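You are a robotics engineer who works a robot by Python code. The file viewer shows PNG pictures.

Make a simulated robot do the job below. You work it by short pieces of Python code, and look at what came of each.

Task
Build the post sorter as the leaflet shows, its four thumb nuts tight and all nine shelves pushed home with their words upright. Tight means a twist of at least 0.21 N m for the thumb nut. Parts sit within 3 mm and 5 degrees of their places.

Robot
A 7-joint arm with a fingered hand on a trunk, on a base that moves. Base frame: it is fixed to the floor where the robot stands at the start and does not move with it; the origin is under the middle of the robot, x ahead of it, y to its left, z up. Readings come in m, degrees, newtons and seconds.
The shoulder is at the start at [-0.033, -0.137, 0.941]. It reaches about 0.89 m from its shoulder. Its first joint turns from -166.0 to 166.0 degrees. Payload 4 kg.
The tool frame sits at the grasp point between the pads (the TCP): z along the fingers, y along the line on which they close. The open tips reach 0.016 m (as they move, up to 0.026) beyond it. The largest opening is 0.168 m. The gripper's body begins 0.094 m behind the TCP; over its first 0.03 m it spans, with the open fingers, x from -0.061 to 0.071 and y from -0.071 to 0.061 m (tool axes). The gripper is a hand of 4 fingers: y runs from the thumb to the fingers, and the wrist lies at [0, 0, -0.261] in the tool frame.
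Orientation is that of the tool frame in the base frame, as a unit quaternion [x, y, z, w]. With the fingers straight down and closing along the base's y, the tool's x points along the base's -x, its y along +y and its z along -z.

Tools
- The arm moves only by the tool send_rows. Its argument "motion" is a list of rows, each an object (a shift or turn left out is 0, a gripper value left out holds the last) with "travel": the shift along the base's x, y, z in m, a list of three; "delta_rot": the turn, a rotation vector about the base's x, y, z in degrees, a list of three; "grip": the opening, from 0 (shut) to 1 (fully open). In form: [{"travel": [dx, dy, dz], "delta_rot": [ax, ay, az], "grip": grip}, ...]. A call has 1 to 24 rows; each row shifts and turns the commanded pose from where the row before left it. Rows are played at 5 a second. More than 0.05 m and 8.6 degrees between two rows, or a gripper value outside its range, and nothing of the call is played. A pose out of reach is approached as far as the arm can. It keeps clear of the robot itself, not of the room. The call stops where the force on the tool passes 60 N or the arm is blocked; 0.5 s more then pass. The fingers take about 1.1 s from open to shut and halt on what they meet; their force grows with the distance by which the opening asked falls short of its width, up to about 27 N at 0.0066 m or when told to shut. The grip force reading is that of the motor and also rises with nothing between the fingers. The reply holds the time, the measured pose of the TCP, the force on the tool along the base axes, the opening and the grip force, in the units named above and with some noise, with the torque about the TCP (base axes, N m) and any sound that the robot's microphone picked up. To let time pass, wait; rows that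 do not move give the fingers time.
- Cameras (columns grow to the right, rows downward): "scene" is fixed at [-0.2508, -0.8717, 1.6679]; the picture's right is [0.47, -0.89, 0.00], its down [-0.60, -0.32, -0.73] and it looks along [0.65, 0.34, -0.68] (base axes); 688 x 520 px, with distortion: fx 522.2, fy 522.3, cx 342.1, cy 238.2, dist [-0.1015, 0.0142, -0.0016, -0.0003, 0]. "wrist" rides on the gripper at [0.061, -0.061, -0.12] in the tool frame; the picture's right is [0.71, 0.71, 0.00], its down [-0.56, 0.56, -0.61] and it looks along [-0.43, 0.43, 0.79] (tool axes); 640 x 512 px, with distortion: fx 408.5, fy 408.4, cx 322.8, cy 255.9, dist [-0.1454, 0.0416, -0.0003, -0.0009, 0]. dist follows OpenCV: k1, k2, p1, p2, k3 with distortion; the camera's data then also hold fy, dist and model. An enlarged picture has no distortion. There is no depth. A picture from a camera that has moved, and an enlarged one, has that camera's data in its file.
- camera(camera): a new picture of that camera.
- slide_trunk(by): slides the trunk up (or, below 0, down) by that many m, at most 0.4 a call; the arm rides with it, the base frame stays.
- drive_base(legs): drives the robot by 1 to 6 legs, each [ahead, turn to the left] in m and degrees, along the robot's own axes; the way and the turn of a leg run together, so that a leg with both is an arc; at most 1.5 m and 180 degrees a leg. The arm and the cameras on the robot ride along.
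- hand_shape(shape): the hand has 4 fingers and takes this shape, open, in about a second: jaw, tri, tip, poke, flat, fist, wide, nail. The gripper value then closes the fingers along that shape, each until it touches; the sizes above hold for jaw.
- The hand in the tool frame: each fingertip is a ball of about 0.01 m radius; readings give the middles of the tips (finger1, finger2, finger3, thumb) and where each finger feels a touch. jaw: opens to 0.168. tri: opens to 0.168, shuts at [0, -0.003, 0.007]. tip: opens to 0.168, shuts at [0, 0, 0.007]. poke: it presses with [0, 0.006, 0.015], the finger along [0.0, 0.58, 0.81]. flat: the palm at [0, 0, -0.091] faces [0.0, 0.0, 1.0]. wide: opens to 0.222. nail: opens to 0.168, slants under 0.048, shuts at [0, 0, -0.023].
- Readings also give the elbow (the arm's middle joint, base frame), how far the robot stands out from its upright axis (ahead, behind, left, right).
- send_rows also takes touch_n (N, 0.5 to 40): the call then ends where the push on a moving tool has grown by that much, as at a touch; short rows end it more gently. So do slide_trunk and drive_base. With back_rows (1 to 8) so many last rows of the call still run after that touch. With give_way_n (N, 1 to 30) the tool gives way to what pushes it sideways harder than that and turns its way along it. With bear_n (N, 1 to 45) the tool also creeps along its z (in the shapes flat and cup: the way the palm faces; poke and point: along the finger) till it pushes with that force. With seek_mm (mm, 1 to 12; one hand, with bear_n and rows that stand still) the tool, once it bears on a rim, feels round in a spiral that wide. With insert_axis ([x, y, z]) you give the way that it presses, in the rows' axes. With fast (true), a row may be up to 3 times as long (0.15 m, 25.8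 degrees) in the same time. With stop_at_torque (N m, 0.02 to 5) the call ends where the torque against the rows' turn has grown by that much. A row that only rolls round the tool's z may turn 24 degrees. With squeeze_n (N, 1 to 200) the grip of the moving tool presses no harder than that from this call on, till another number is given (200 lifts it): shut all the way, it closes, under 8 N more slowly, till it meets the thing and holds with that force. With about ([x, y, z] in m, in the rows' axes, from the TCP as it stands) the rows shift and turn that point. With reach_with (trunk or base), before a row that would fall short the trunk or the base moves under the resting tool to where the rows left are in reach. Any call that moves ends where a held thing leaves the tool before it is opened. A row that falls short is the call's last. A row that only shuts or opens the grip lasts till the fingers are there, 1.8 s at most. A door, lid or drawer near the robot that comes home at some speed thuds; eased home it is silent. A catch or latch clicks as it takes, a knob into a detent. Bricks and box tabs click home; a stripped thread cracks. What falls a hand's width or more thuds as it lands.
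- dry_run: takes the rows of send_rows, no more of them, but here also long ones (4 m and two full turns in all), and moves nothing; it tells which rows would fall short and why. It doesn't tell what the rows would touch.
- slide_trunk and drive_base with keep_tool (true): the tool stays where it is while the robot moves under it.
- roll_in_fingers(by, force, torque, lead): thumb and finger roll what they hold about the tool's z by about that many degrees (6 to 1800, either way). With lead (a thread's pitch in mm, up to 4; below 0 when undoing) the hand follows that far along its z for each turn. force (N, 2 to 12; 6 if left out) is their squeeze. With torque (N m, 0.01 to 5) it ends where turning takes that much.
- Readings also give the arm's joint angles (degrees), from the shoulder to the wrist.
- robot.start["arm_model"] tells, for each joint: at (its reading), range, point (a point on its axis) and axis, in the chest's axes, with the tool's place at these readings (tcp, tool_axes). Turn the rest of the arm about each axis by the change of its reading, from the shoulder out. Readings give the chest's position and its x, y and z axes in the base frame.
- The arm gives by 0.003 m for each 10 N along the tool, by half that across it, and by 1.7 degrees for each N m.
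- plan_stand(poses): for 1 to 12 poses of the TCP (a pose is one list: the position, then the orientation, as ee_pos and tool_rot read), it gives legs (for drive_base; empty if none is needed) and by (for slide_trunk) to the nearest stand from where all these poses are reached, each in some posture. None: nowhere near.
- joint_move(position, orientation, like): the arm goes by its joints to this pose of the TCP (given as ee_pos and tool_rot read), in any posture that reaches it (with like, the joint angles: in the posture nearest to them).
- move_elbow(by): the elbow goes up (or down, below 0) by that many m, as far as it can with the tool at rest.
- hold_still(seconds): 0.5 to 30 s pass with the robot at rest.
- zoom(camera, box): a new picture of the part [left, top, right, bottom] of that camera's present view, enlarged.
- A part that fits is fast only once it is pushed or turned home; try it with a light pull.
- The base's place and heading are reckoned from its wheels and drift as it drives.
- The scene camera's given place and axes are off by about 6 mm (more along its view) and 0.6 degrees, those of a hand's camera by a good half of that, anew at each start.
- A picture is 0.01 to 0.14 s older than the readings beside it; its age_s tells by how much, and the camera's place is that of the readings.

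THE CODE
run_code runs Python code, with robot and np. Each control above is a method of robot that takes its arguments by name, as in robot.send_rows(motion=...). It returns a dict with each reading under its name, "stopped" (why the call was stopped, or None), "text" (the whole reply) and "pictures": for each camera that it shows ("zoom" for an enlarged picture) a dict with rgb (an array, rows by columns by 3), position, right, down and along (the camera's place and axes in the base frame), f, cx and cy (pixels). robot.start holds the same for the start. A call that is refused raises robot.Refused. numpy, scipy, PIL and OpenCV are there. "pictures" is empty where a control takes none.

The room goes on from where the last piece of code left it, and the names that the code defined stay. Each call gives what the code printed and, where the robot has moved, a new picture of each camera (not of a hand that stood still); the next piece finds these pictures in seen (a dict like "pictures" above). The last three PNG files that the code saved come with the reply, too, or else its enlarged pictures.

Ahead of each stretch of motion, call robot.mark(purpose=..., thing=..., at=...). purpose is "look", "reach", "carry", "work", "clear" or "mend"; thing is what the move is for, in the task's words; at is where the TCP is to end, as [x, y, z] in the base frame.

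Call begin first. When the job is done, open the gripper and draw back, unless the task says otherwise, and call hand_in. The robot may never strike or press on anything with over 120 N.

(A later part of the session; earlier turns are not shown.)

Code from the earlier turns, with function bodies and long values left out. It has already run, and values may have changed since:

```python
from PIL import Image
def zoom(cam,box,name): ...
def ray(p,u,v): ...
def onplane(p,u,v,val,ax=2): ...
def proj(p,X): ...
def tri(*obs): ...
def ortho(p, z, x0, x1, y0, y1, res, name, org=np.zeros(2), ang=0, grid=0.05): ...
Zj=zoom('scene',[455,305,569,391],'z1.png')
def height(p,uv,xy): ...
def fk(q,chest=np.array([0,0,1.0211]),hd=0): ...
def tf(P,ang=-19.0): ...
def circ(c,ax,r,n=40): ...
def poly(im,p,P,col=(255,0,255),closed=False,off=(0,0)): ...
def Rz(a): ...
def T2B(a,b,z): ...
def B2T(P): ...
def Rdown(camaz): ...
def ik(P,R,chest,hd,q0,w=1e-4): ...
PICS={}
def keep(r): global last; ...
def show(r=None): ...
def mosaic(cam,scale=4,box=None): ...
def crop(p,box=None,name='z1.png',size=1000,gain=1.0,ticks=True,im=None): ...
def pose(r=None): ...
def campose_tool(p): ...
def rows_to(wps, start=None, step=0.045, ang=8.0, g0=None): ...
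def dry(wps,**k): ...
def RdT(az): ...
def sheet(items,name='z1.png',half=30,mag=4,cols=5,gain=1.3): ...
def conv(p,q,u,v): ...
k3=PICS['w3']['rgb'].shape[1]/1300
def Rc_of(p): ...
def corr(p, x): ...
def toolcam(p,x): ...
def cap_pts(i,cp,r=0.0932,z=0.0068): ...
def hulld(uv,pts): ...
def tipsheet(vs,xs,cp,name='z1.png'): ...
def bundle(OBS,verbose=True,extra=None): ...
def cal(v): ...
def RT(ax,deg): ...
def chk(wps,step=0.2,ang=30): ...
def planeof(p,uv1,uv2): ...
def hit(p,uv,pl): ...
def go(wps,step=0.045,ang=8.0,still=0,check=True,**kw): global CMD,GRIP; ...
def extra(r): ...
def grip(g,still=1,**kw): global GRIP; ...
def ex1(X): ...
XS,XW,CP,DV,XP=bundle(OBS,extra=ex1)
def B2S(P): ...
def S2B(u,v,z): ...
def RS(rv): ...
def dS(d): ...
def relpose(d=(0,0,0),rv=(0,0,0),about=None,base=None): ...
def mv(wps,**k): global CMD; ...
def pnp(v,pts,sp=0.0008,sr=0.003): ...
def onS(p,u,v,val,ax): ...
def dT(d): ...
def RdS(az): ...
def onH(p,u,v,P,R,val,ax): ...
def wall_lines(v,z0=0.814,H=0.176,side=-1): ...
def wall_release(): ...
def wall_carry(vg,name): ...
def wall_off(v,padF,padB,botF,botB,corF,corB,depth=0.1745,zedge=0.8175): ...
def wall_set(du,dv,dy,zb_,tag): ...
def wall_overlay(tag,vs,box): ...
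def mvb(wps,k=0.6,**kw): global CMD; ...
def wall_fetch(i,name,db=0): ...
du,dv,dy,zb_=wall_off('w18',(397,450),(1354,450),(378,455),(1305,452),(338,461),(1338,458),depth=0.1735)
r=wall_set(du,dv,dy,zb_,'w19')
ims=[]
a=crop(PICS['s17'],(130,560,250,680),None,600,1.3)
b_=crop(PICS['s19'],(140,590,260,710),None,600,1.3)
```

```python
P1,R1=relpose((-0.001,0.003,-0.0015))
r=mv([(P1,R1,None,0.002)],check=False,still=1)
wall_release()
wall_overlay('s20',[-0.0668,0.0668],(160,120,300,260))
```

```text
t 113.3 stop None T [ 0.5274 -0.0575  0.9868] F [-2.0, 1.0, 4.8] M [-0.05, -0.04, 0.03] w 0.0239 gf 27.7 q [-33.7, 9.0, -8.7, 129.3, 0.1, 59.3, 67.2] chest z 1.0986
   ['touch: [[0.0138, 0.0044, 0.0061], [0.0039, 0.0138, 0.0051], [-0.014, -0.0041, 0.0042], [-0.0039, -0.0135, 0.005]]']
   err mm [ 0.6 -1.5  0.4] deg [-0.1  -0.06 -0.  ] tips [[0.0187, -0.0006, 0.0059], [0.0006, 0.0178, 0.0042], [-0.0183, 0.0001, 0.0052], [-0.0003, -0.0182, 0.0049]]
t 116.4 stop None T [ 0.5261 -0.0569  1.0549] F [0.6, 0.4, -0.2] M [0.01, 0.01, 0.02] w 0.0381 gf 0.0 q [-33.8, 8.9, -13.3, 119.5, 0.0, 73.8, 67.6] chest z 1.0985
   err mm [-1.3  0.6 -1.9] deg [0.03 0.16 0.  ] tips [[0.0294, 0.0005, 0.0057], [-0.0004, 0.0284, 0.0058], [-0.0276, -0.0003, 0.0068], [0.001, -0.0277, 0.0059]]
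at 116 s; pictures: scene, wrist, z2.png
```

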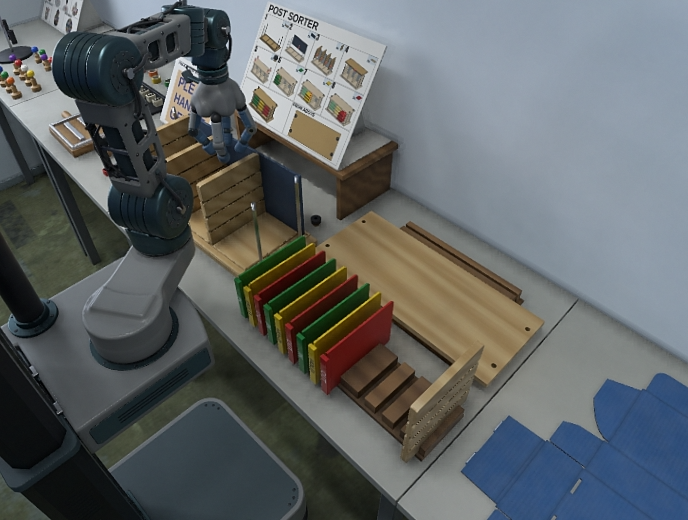

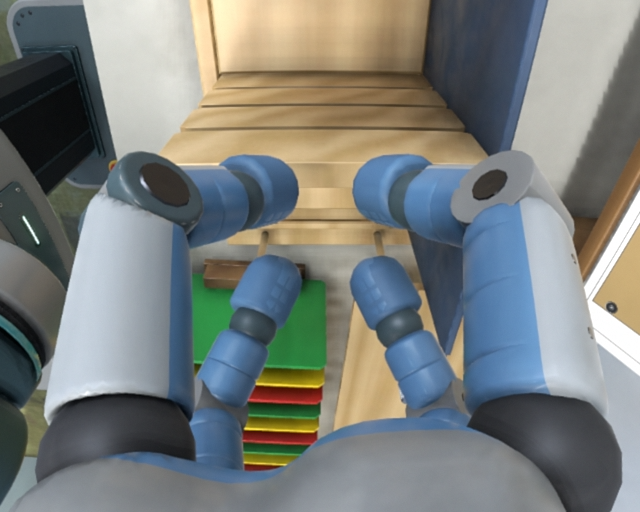

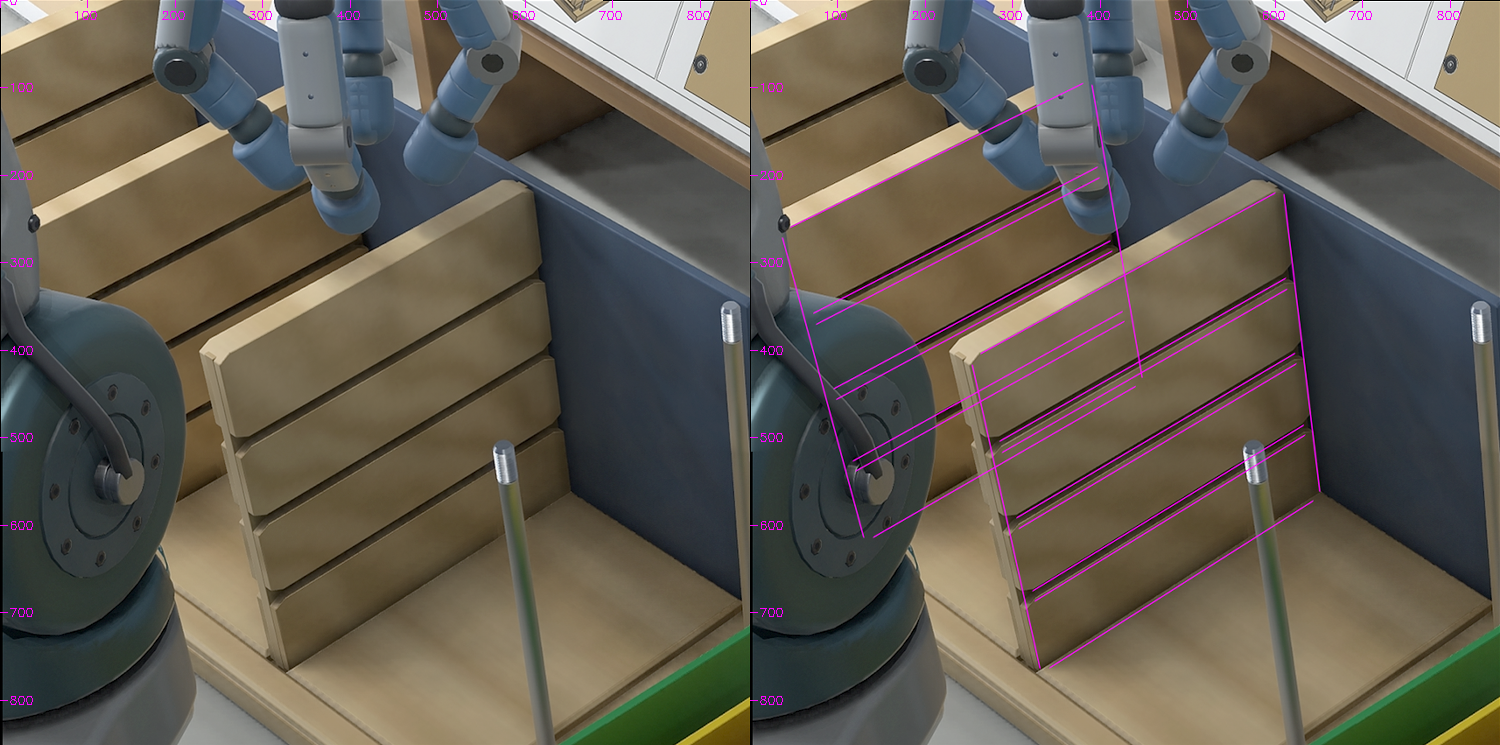

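```python
r=wall_fetch(3,'fourth wall',db=0.001)
if not r['stopped']:
  r=grip(0.0,still=2)
  if r['grip_force']>15 and 0.015<r['gripper_width']<0.028:
    r=wall_carry(-0.2,'fourth wall')
    PICS['w21']=mosaic('wrist',4,(130,0,520,190))
    crop(PICS['w21'],name='z1.png',size=1500,gain=1.0)
    print(B2S(campose_tool(PICS['w21'])[0]),B2S(pose()[0]))
```

```text
t 120.5 stop None T [ 0.4542 -0.7262  1.0114] F [0.2, -0.8, -0.9] M [0.01, 0.02, 0.01] w 0.0378 gf 0.1 q [47.0, 15.7, 16.0, 94.7, 0.2, 69.1, -16.4] chest z 1.0986
   err mm [ 1.2 -1.6 -0.6] deg [-0.1  -0.06 -0.01] tips [[0.0294, 0.0005, 0.0057], [-0.0004, 0.0284, 0.0058], [-0.0276, -0.0003, 0.0068], [0.001, -0.0277, 0.0059]]
t 122.0 stop None T [ 0.4527 -0.7241  0.9831] F [-0.3, 0.4, -0.2] M [0.02, 0.0, -0.01] w 0.0378 gf 0.1 q [46.5, 16.3, 17.3, 98.7, 0.2, 63.7, -16.5] chest z 1.0985
   err mm [-0.3  0.5  0.6] deg [-0.26 -0.02 -0.01] tips [[0.0294, 0.0005, 0.0057], [-0.0004, 0.0284, 0.0058], [-0.0276, -0.0003, 0.0068], [0.001, -0.0277, 0.0059]]
t 124.2 stop None T [ 0.4526 -0.7257  0.9846] F [0.9, 0.3, -0.6] M [0.01, -0.03, 0.0] w 0.025 gf 27.0 q [46.5, 16.3, 17.1, 98.9, 0.2, 63.7, -16.6] chest z 1.0985
   ['mean force: [0.05, -0.06, 0.07]', 'touch: [[0.0136, 0.004, 0.0053], [0.0042, 0.0152, 0.0054], [-0.0137, -0.0046, 0.0047], [-0.0038, -0.0143, 0.0043]]']
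   tips [[0.0175, -0.0007, 0.0045], [-0.0004, 0.0192, 0.0051], [-0.0193, 0.0005, 0.0052], [-0.0006, -0.0189, 0.0049]]
t 131.8 stop None T [ 0.53   -0.1861  1.0012] F [-0.5, 0.5, -2.2] M [0.0, 0.0, -0.01] w 0.0246 gf 27.8 q [-15.4, 8.1, -20.2, 136.5, -0.1, 63.7, 50.7] chest z 1.0988
   ['touch: [[0.0137, 0.0037, 0.0045], [0.0036, 0.0136, 0.0043], [-0.0137, -0.0045, 0.0048], [-0.0049, -0.0137, 0.0055]]']
   err mm [ 0.8  3.1 -1.8] deg [-0.03 -0.16 -0.38] tips [[0.0175, -0.0007, 0.0045], [-0.0004, 0.0192, 0.0051], [-0.0183, 0.0005, 0.0046], [-0.0006, -0.0189, 0.0049]]
[-0.0055 -0.1964  1.0012] [-0.005  -0.197   1.0012]
at 132 s; pictures: scene, wrist, z1.png
```

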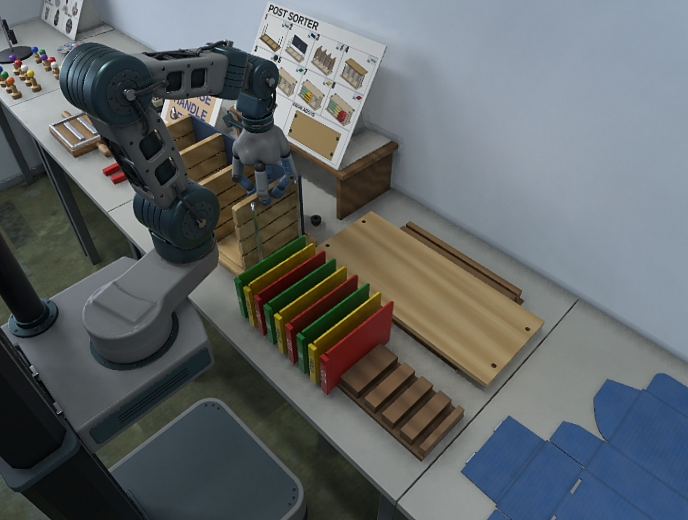

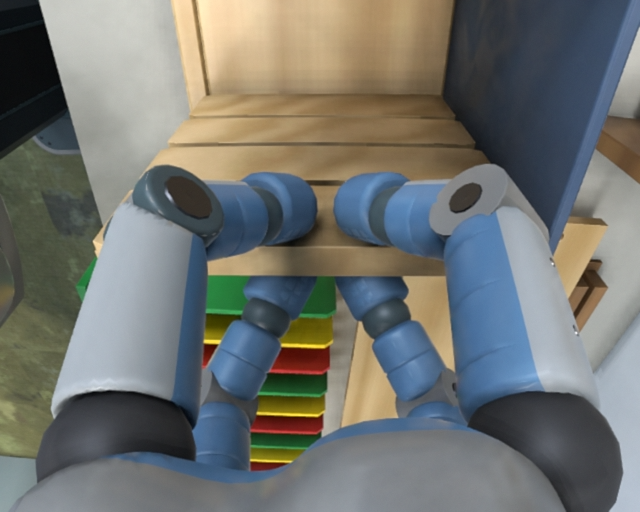

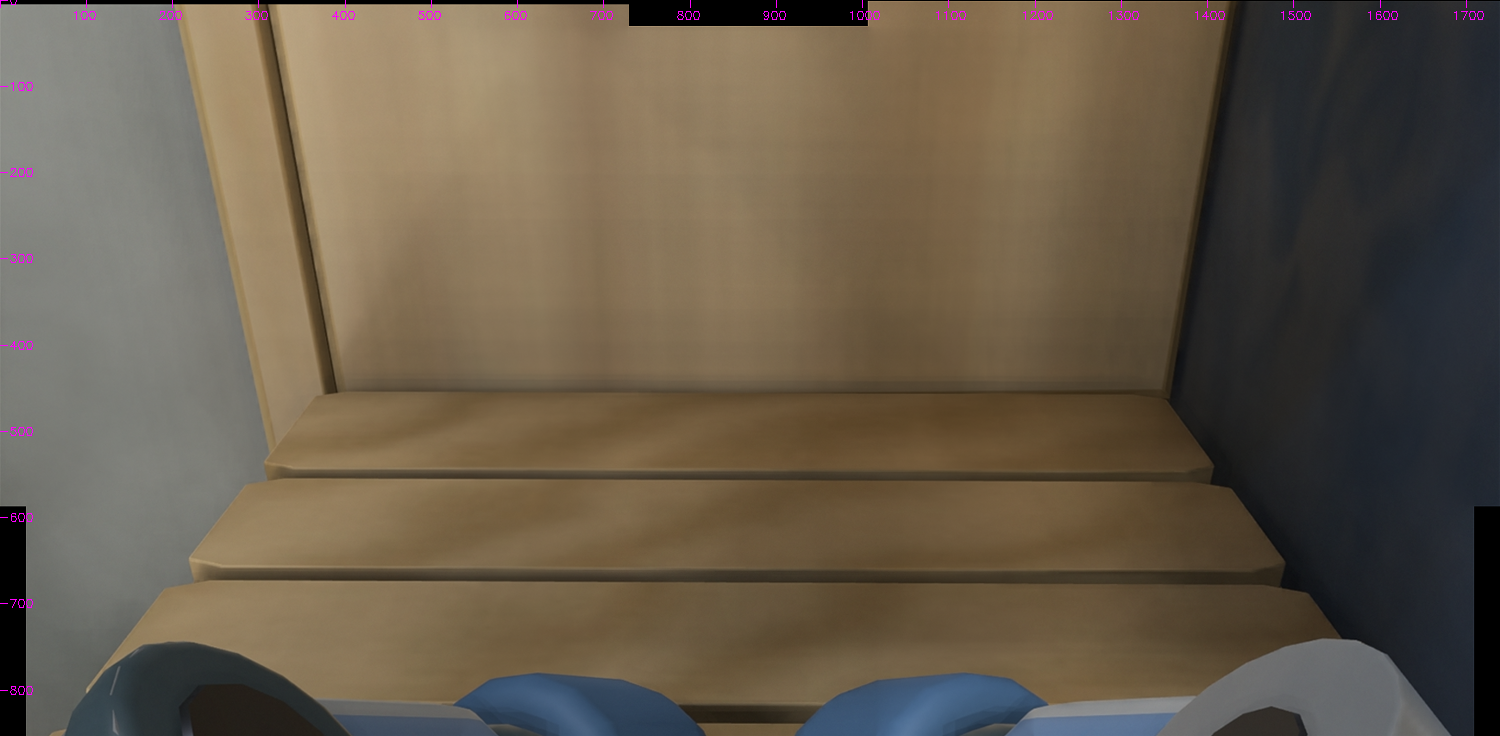

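```python
Image.fromarray(np.hstack([crop(PICS['w21'],(330,400,490,520),None,640,1.3),crop(PICS['w21'],(1240,400,1400,520),None,640,1.4)])).save('z1.png')
c=cal('w21');print(proj(c,[S2B(-0.0826,-0.1905,.82),S2B(0.0826,-0.1905,.82),S2B(-0.0846,-0.1925,.8175),S2B(0.0846,-0.1925,.8175)]))
print(onS(c,321,20,.8175,2),onS(c,391,445,.8175,2),onS(c,1352,445,.8175,2),onS(c,1425,20,.8175,2))
```

```text
[[ 421.6521  452.9923]
 [1366.4782  443.1806]
 [ 415.2663  460.642 ]
 [1372.2457  450.719 ]]
[-0.0875 -0.1276  0.8175] [-0.0884 -0.1898  0.8175] [ 0.0808 -0.1915  0.8175] [ 0.0809 -0.1292  0.8175]
at 132 s; pictures: z1.png
```

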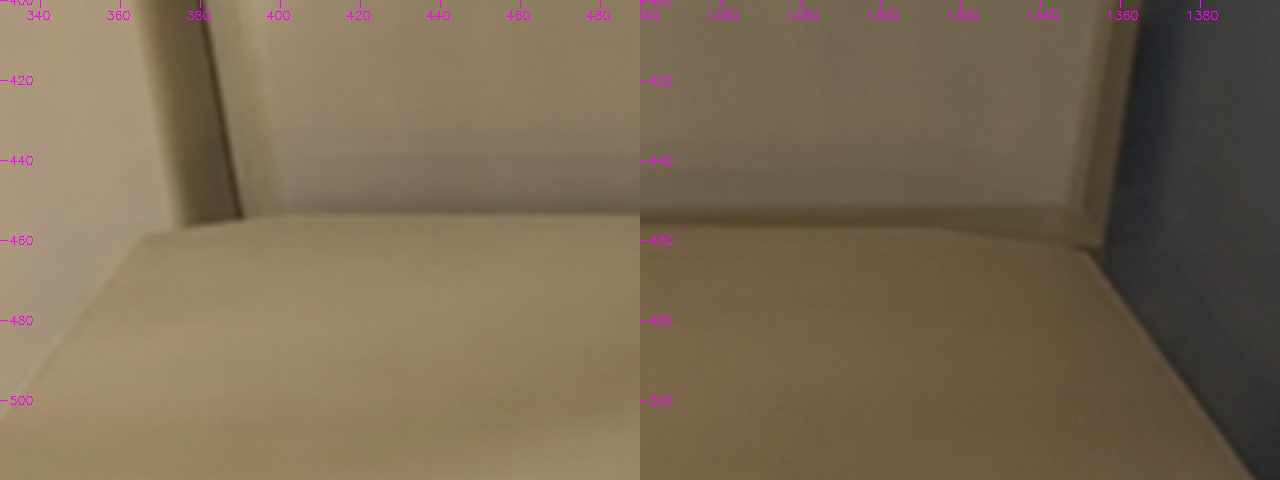

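```python
du,dv,dy,zb_=wall_off('w21',(394,468),(1355,461),(397,453),(1315,457),(366,458),(1352,463),depth=0.1755)
assert abs(du)<0.01 and abs(dv)<0.008
r=wall_set(du,dv+0.0005,dy,zb_,'w22');wall_overlay('s22',[-0.2],(215,155,325,280))
```

```text
pad [-0.0886 -0.1937  0.8175] [ 0.0819 -0.1942  0.8175] bottom [-0.0854 -0.1888  0.8257] [ 0.0725 -0.1911  0.8257] corners [-0.09   -0.1888  0.8287] [ 0.0781 -0.1913  0.8287] len 0.16810484347125187
du,dv,dyaw 0.002559066203717028 -0.004505784788894629 0.6433246797764746 z 0.8256755721293394
t 133.8 stop stopped in row 8: the force on the tool changed by as much as was asked; the commanded pose now lies on the row's line, as far along as the tool got T [ 0.5349 -0.1898  0.9909] F [0.7, 0.1, -0.6] M [-0.01, -0.01, -0.04] w 0.0243 gf 27.2 q [-14.6, 7.8, -18.2, 137.2, -0.1, 61.0, 49.1] chest z 1.0988
   ['touch: [[0.0144, 0.0041, 0.0054], [0.0044, 0.0143, 0.0055], [-0.0129, -0.0037, 0.0049], [-0.0038, -0.0136, 0.0049]]', "stopped in row 8: the force on the tool changed by as much as was asked; the commanded pose now lies on the row's line, as far along as the tool got"]
   err mm [2.2 0.2 9.4] deg [0.03 0.16 0.55] tips [[0.0175, -0.0007, 0.0045], [-0.0004, 0.0192, 0.0051], [-0.0183, 0.0005, 0.0046], [-0.0006, -0.0189, 0.0049]]
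[-0.0003 -0.2002  0.9914] [-0.0003 -0.2009  0.9909]
at 134 s; pictures: scene, wrist, z1.png, z2.png
```

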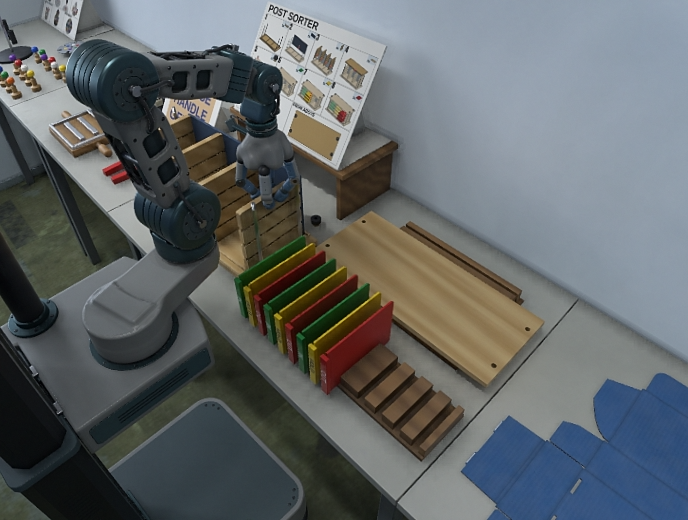

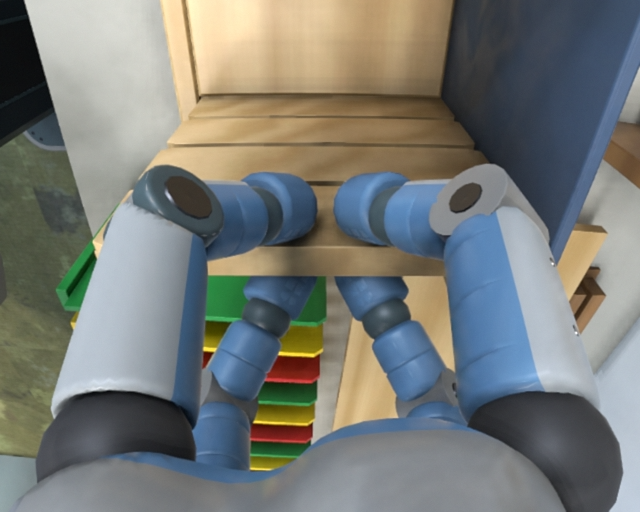

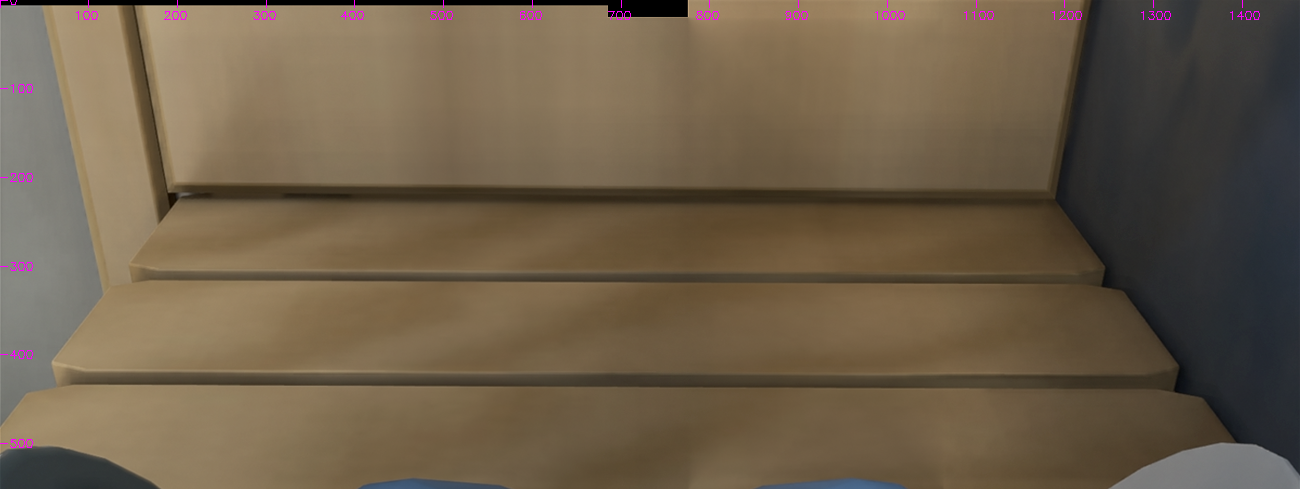

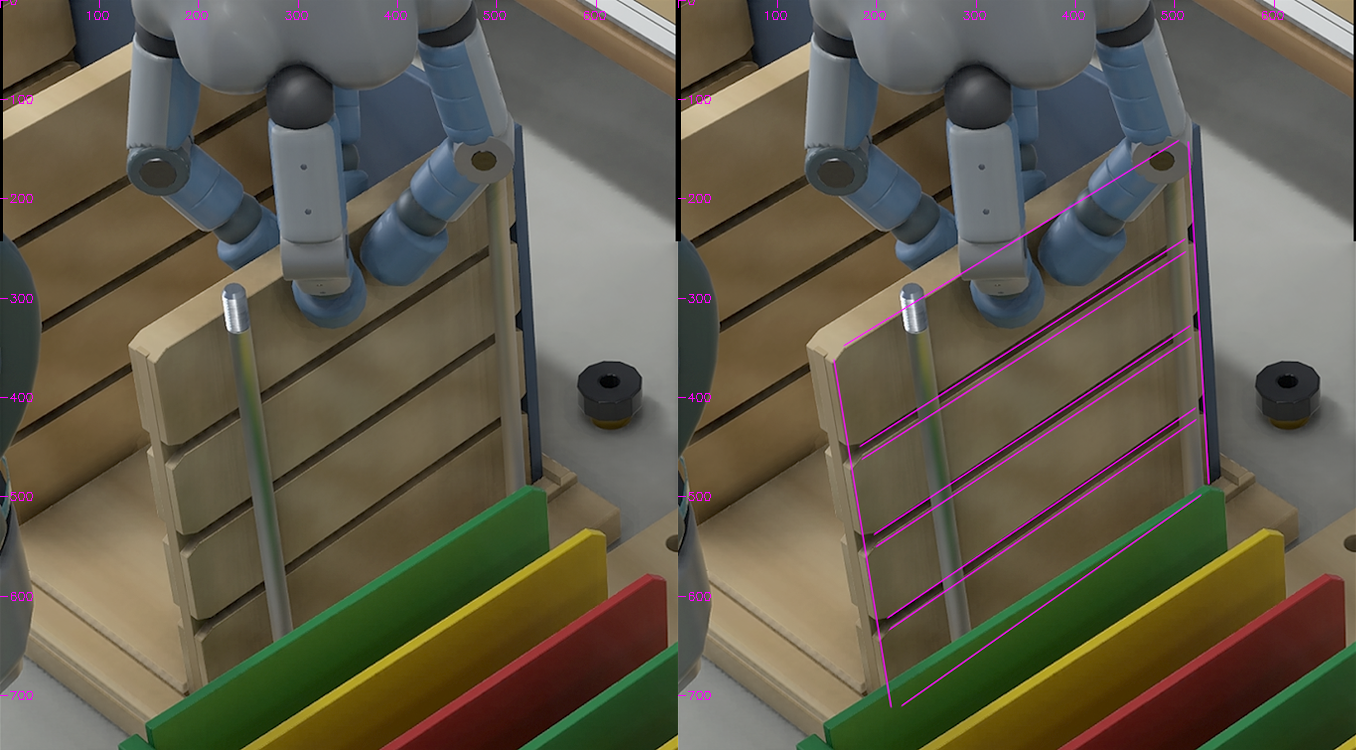

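```python
wall_release()
wall_overlay('s23',[-0.2,-0.0668],(200,140,330,280))
PICS['w23']=mosaic('wrist',4,(60,0,640,470));crop(PICS['w23'],name='z1.png',size=1400,gain=1.1)
```

```text
t 136.7 stop None T [ 0.5323 -0.1888  1.0587] F [0.3, -0.4, -0.6] M [-0.02, 0.02, -0.03] w 0.0375 gf 0.0 q [-14.9, 7.9, -22.6, 126.7, -0.2, 75.9, 49.3] chest z 1.0988
   err mm [-2.6  0.9 -2.2] deg [0. 0. 0.] tips [[0.0282, -0.0002, 0.007], [-0.0001, 0.0276, 0.0062], [-0.028, -0.0002, 0.0061], [-0.0005, -0.0282, 0.007]]
at 137 s; pictures: scene, wrist, z2.png, z1.png
```

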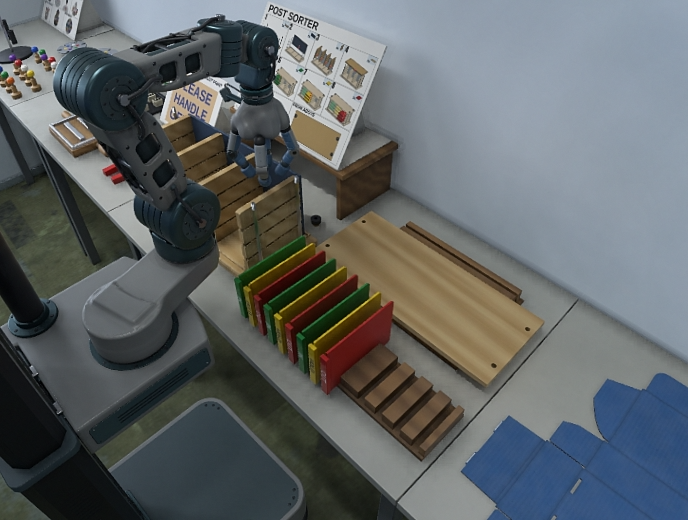

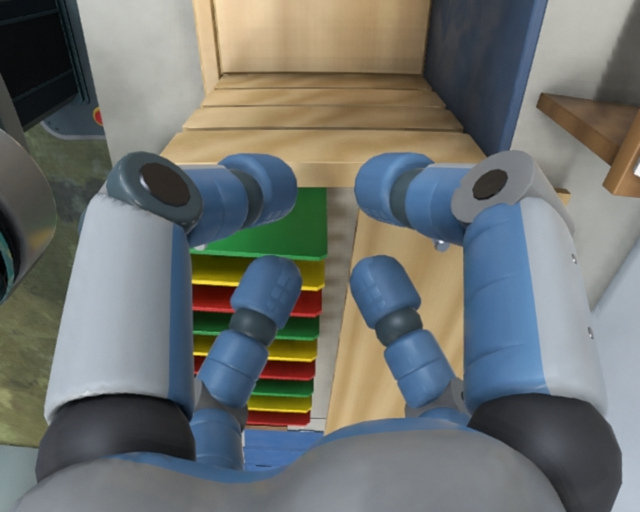

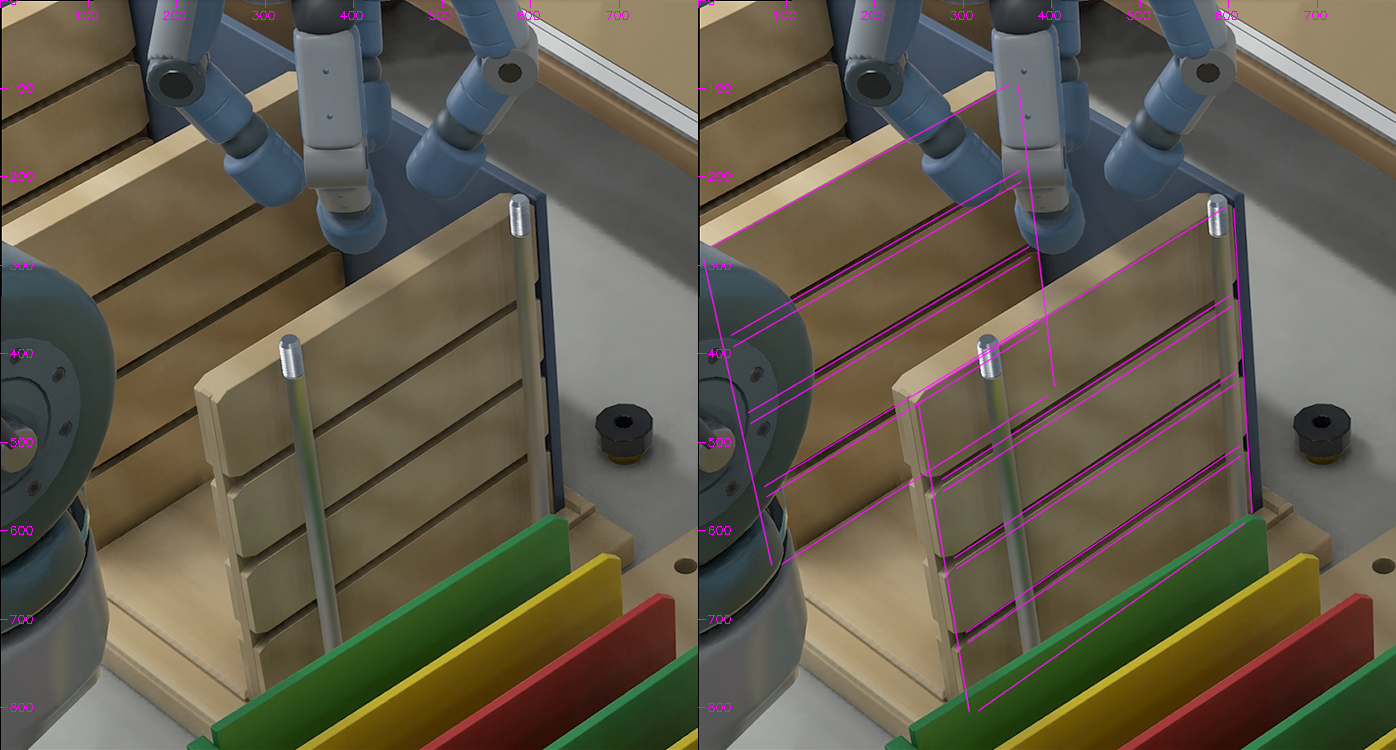

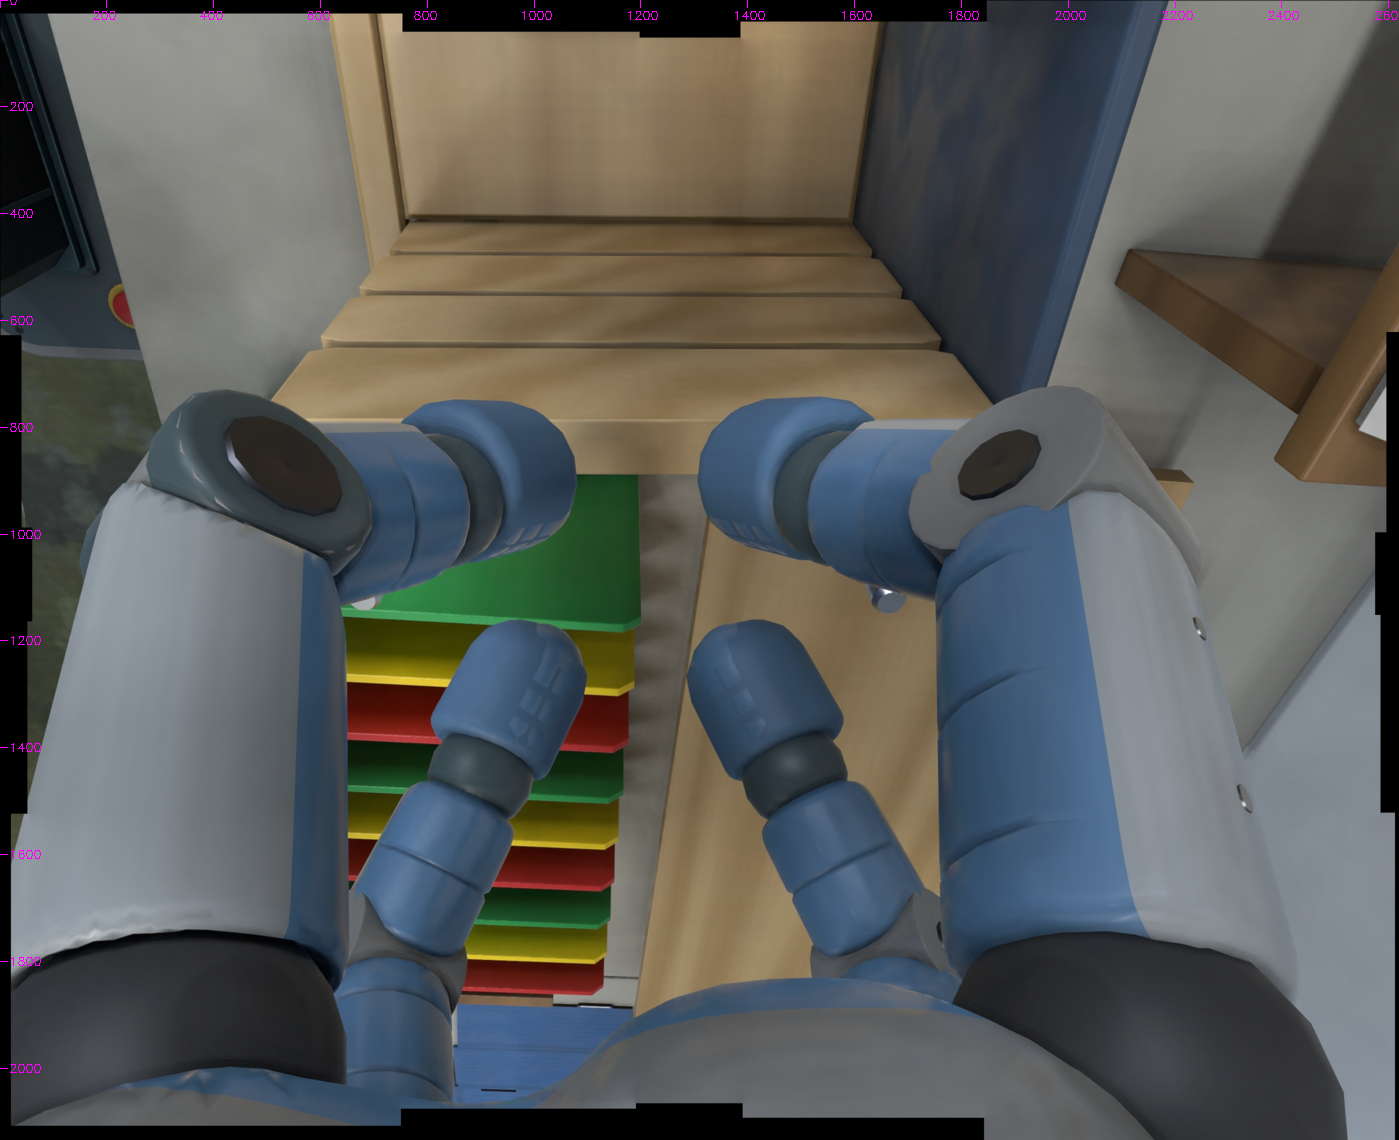

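```python
PICS['s24']=mosaic('scene',6,(380,270,560,410));crop(PICS['s24'],name='z1.png',size=1300,gain=1.6)
cs=cal('s24');print(cs['rgb'].shape)
for k in ('hFL','hBL','hBR','tBL','tBR'):print(k,B2T(XP[k]))
print('hFR',B2T(onplane(corr(Zj,XS),231,354,0.8452)),'tFR',B2T(onplane(corr(Zj,XS),194,466,0.8452)),'tFL',B2T(onplane(cal('w3'),989*k3,338*k3,0.8452)))
crop(PICS['w2'],(600,850,1100,1050),'z2.png',1200,1.8)
```

```text
(876, 1130, 3)
hFL [ 0.6186 -0.2797  0.8453]
hBL [ 0.7382 -0.2808  0.8451]
hBR [ 0.7323 -0.7326  0.8457]
tBL [ 0.7809 -0.2664  0.8453]
tBR [ 0.7747 -0.7477  0.8451]
hFR [ 0.6125 -0.731   0.8452] tFR [ 0.5694 -0.7452  0.8452] tFL [ 0.5756 -0.2653  0.8452]
at 137 s; pictures: z1.png, z2.png
```

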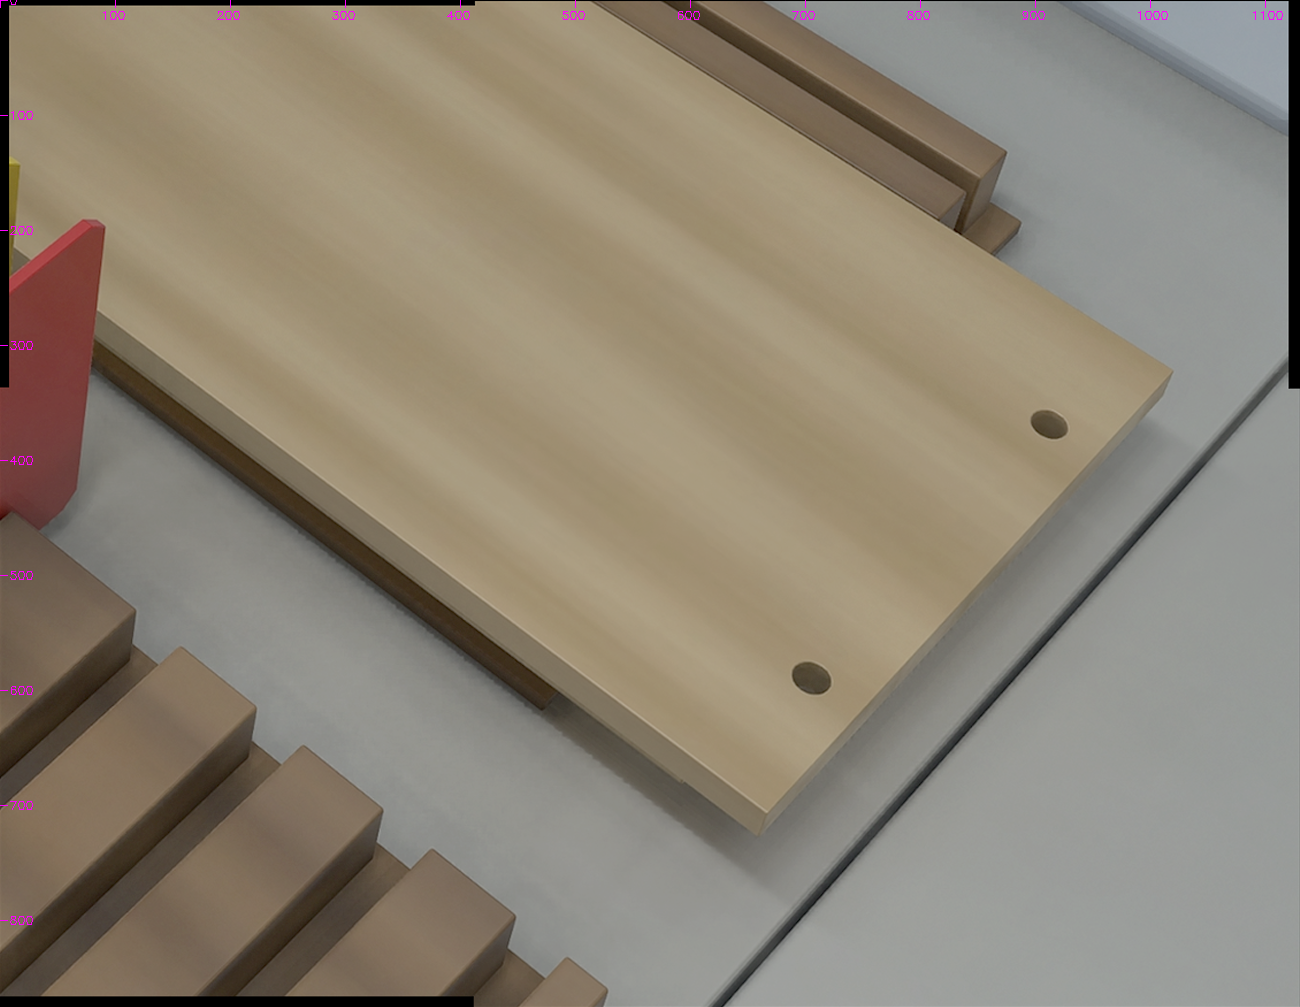

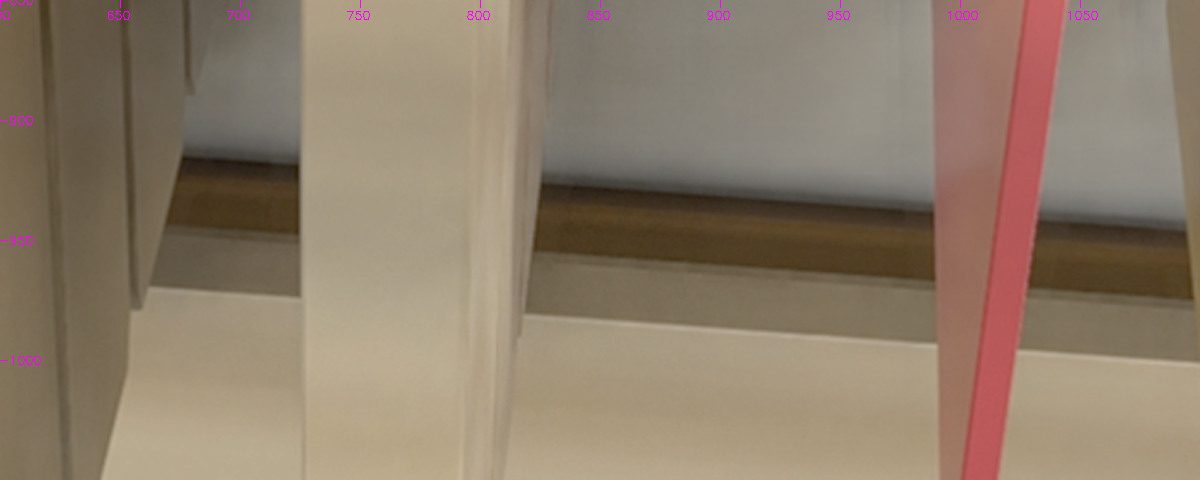

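```python
k=1130/1300
print('thick',height(cs,(761*k,835*k),onplane(cs,767*k,812*k,0.8452)),'riser corner',B2T(onplane(cs,545*k,710*k,0.80)),'rail end',[B2T(onplane(cs,684*k,781*k,z)) for z in (0.825,0.827)])
robot.mark(purpose='reach',thing='top board',at=T2B(0.673,-0.63,0.835).round(3).tolist())
r=keep(robot.hand_shape(shape='wide'));GRIP=1.0;show(r);print(r['fingertips'])
Rt=RdT(135-0.75)
r=mv([(T2B(0.56,-0.30,1.065),RdT(100),1.0),(T2B(0.65,-0.52,1.0),Rt,0.97),(T2B(0.673,-0.58,0.93),Rt,0.96,0.03)],still=2)
PICS['w25']=mosaic('wrist',3,(0,0,640,470));crop(PICS['w25'],name='z1.png',size=1300,gain=1.1)
PICS['s25']=mosaic('scene',6,(390,190,530,360));crop(PICS['s25'],name='z2.png',size=1000,gain=1.3)
```

```text
thick (np.float64(0.8346293934425377), np.float64(0.0005606461844322461)) riser corner [ 0.5834 -0.6748  0.8   ] rail end [array([ 0.5756, -0.7205,  0.825 ]), array([ 0.5743, -0.721 ,  0.827 ])]
t 137.6 stop None T [ 0.5322 -0.1888  1.0589] F [-0.1, -0.6, 0.3] M [0.0, 0.05, 0.03] w 0.22 gf 0.1 q [-14.9, 7.9, -22.6, 126.7, -0.2, 75.9, 49.3] chest z 1.0988
[[0.1188, 0.001, -0.0104], [0.0004, 0.1192, -0.0098], [-0.1192, 0.0001, -0.0092], [-0.0001, -0.1202, -0.0098]]
t 140.8 stop None T [ 0.6749 -0.5811  0.9327] F [0.2, -0.1, -0.3] M [0.03, 0.02, -0.01] w 0.2147 gf 0.1 q [29.8, 3.5, 32.8, 85.8, 0.4, 61.3, -31.5] chest z 1.0988
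   ['mean force: [-0.3, -0.06, -0.39]']
   err mm [ 1.9 -1.1  2.7] deg [-0.25  0.04 -0.37] tips [[0.1144, -0.0007, -0.0076], [-0.0003, 0.1162, -0.0081], [-0.1157, 0.0002, -0.0076], [0.0, -0.1167, -0.0073]]
at 141 s; pictures: scene, wrist, z1.png, z2.png
```

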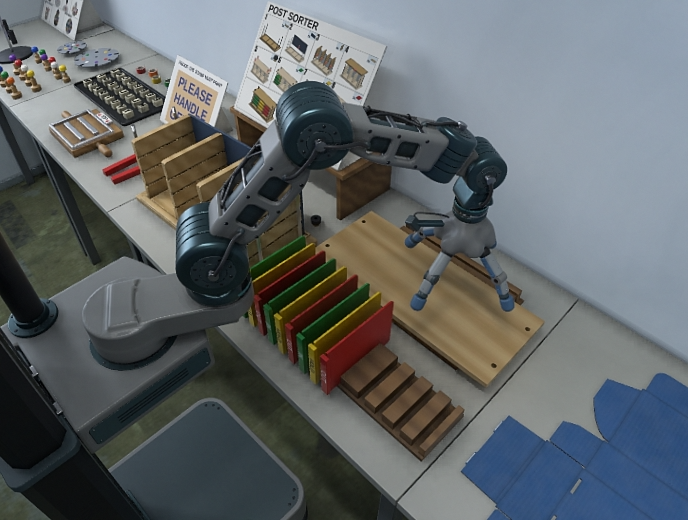

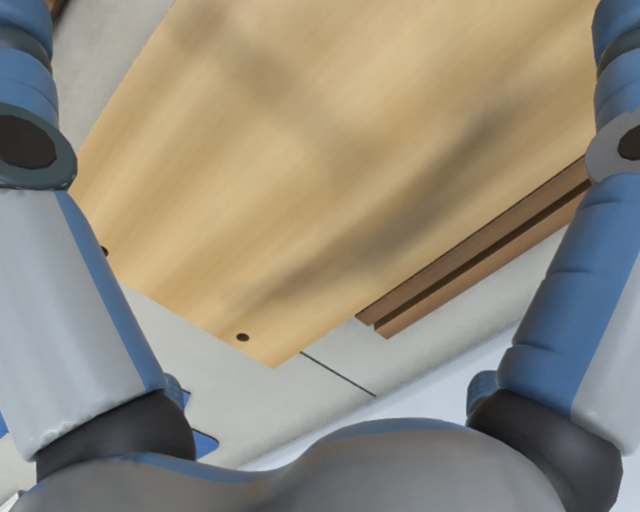

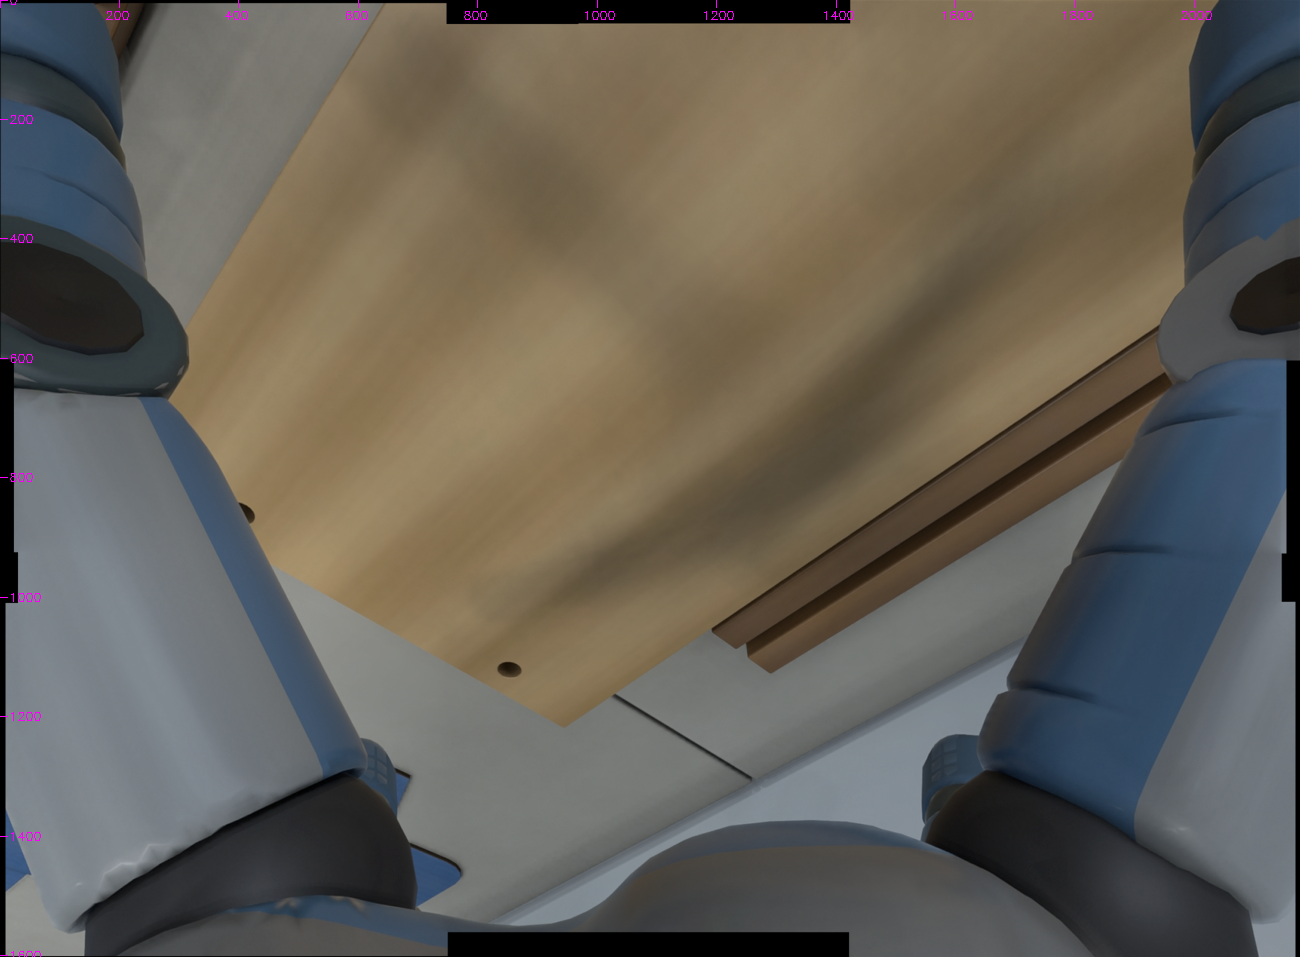

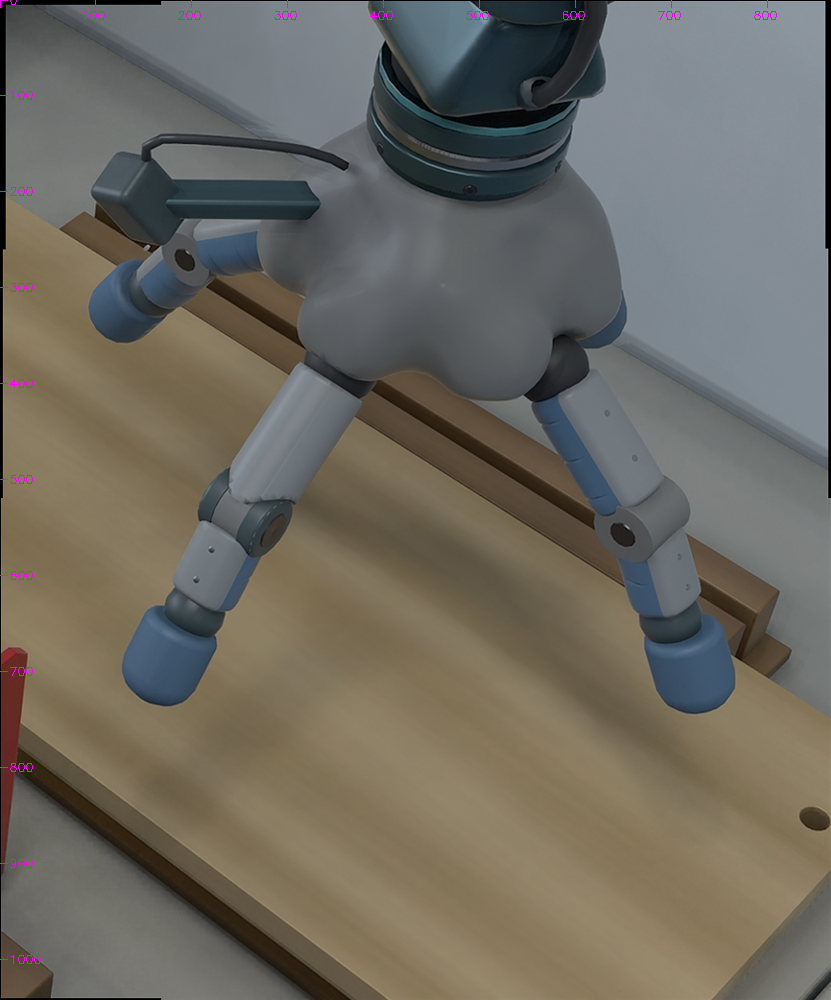

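```python
k=PICS['w25']['rgb'].shape[1]/1300;c=cal('w25')
for n,u,v in(('tBR',564,727),('hBR',509,669),('front1',385,3),('front2',192,312),('back',700,637),('end',280,570)):print(n,B2T(onplane(c,u*k,v*k,0.8452)))
print('holder',[B2T(onplane(c,u*k,v*k,0.833)) for u,v in((712,630),(736,648))])
print(B2T(campose_tool(PICS['w25'])[0]),B2T(pose()[0]))
print(B2T(tri((c,509*k,669*k),(cal('s1'),1709.3,980.7),(cal('w4'),666.3,430))[0]))
# finger kinematics from the scene picture: thumb (front) and right finger
P,R=campose_tool(PICS['w25']);cs=cal('s25');ks=cs['rgb'].shape[1]/831
def onTool(p,u,v,val,ax):
    o,d=ray(p,u,v);o=R.T@(o-P);d=R.T@d;return o+d*(val-o[ax])/d[ax]
print('thumb',[onTool(cs,u*ks,v*ks,0,0) for u,v in((338,378),(245,513),(195,613),(166,662))])
print('f3',[onTool(cs,u*ks,v*ks,0,1) for u,v in((558,370),(645,518),(670,622),(692,670))])
Rg=RT([0,0,1],-0.74)@RT([1,0,0],9)@RdT(135);print(B2T(Rg@np.array([-0.11,0,0])),B2T(Rg@np.array([0,-0.11,0])))
```

```text
tBR [ 0.7753 -0.7491  0.8452]
hBR [ 0.7329 -0.734   0.8452]
front1 [ 0.574  -0.5676  0.8452]
front2 [ 0.572  -0.6708  0.8452]
back [ 0.7771 -0.6644  0.8452]
end [ 0.6369 -0.748   0.8452]
holder [array([ 0.7876, -0.6667,  0.833 ]), array([ 0.8034, -0.6672,  0.833 ])]
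[ 0.6743 -0.582   0.9336] [ 0.6749 -0.5811  0.9327]
[ 0.7321 -0.7325  0.8463]
thumb [array([ 0.    , -0.048 , -0.0876]), array([ 0.    , -0.0871, -0.056 ]), array([ 0.    , -0.1057, -0.0243]), array([ 0.    , -0.1175, -0.0105])]
f3 [array([-0.0464,  0.    , -0.0914]), array([-0.0862,  0.    , -0.0562]), array([-0.1037,  0.    , -0.0224]), array([-0.115 ,  0.    , -0.0091])]
[-0.0014 -0.1086 -0.0172] [-0.11    0.0014 -0.    ]
at 141 s; pictures: none, as the robot has not moved
```

```python
G=np.array([0.675,-0.655,0.8385])
r=mvb([(T2B(G[0],G[1]+0.005,0.885),Rg,1.0,0.035),(T2B(G[0],G[1],0.866),Rg,1.0,0.012)],still=1)
r=mvb([(T2B(*G),Rg,1.0,0.005)],check=False,touch_n=3)
PICS['w26']=mosaic('wrist',3,(0,0,640,470));crop(PICS['w26'],name='z1.png',size=1100,gain=1.1)
PICS['s26']=mosaic('scene',6,(420,240,560,390));crop(PICS['s26'],name='z2.png',size=1000,gain=1.3)
P,R=campose_tool(PICS['w26']);print(B2T(P),B2T(P+np.array(last['fingertips'])@R.T))
```

```text
t 142.3 stop None T [ 0.6745 -0.6552  0.866 ] F [0.6, -0.3, -0.1] M [0.01, 0.0, -0.02] w 0.2215 gf 0.1 q [37.1, 7.8, 56.5, 59.1, -19.4, 69.5, -25.2] chest z 1.0988
   err mm [-0.5 -0.2  0. ] deg [ 0.13 -0.05 -0.12] tips [[0.1218, 0.0004, -0.0122], [0.0009, 0.1202, -0.0112], [-0.1221, -0.0001, -0.012], [0.0002, -0.1217, -0.0119]]
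t 143.9 stop None T [ 0.6745 -0.6555  0.8376] F [0.5, 0.3, -0.2] M [-0.04, 0.01, -0.01] w 0.2215 gf 0.1 q [37.1, 7.4, 59.2, 59.9, -16.8, 66.1, -27.7] chest z 1.0988
   err mm [-0.5 -0.5 -0.9] deg [ 0.13 -0.05 -0.12] tips [[0.1218, 0.0004, -0.0122], [0.0009, 0.1202, -0.0112], [-0.1221, -0.0001, -0.012], [0.0002, -0.1217, -0.0119]]
[ 0.6749 -0.6551  0.8376] [[ 0.6768 -0.5368  0.8692]
 [ 0.795  -0.6576  0.8491]
 [ 0.6731 -0.7775  0.8299]
 [ 0.5531 -0.6551  0.8491]]
at 144 s; pictures: scene, wrist, z1.png, z2.png
```

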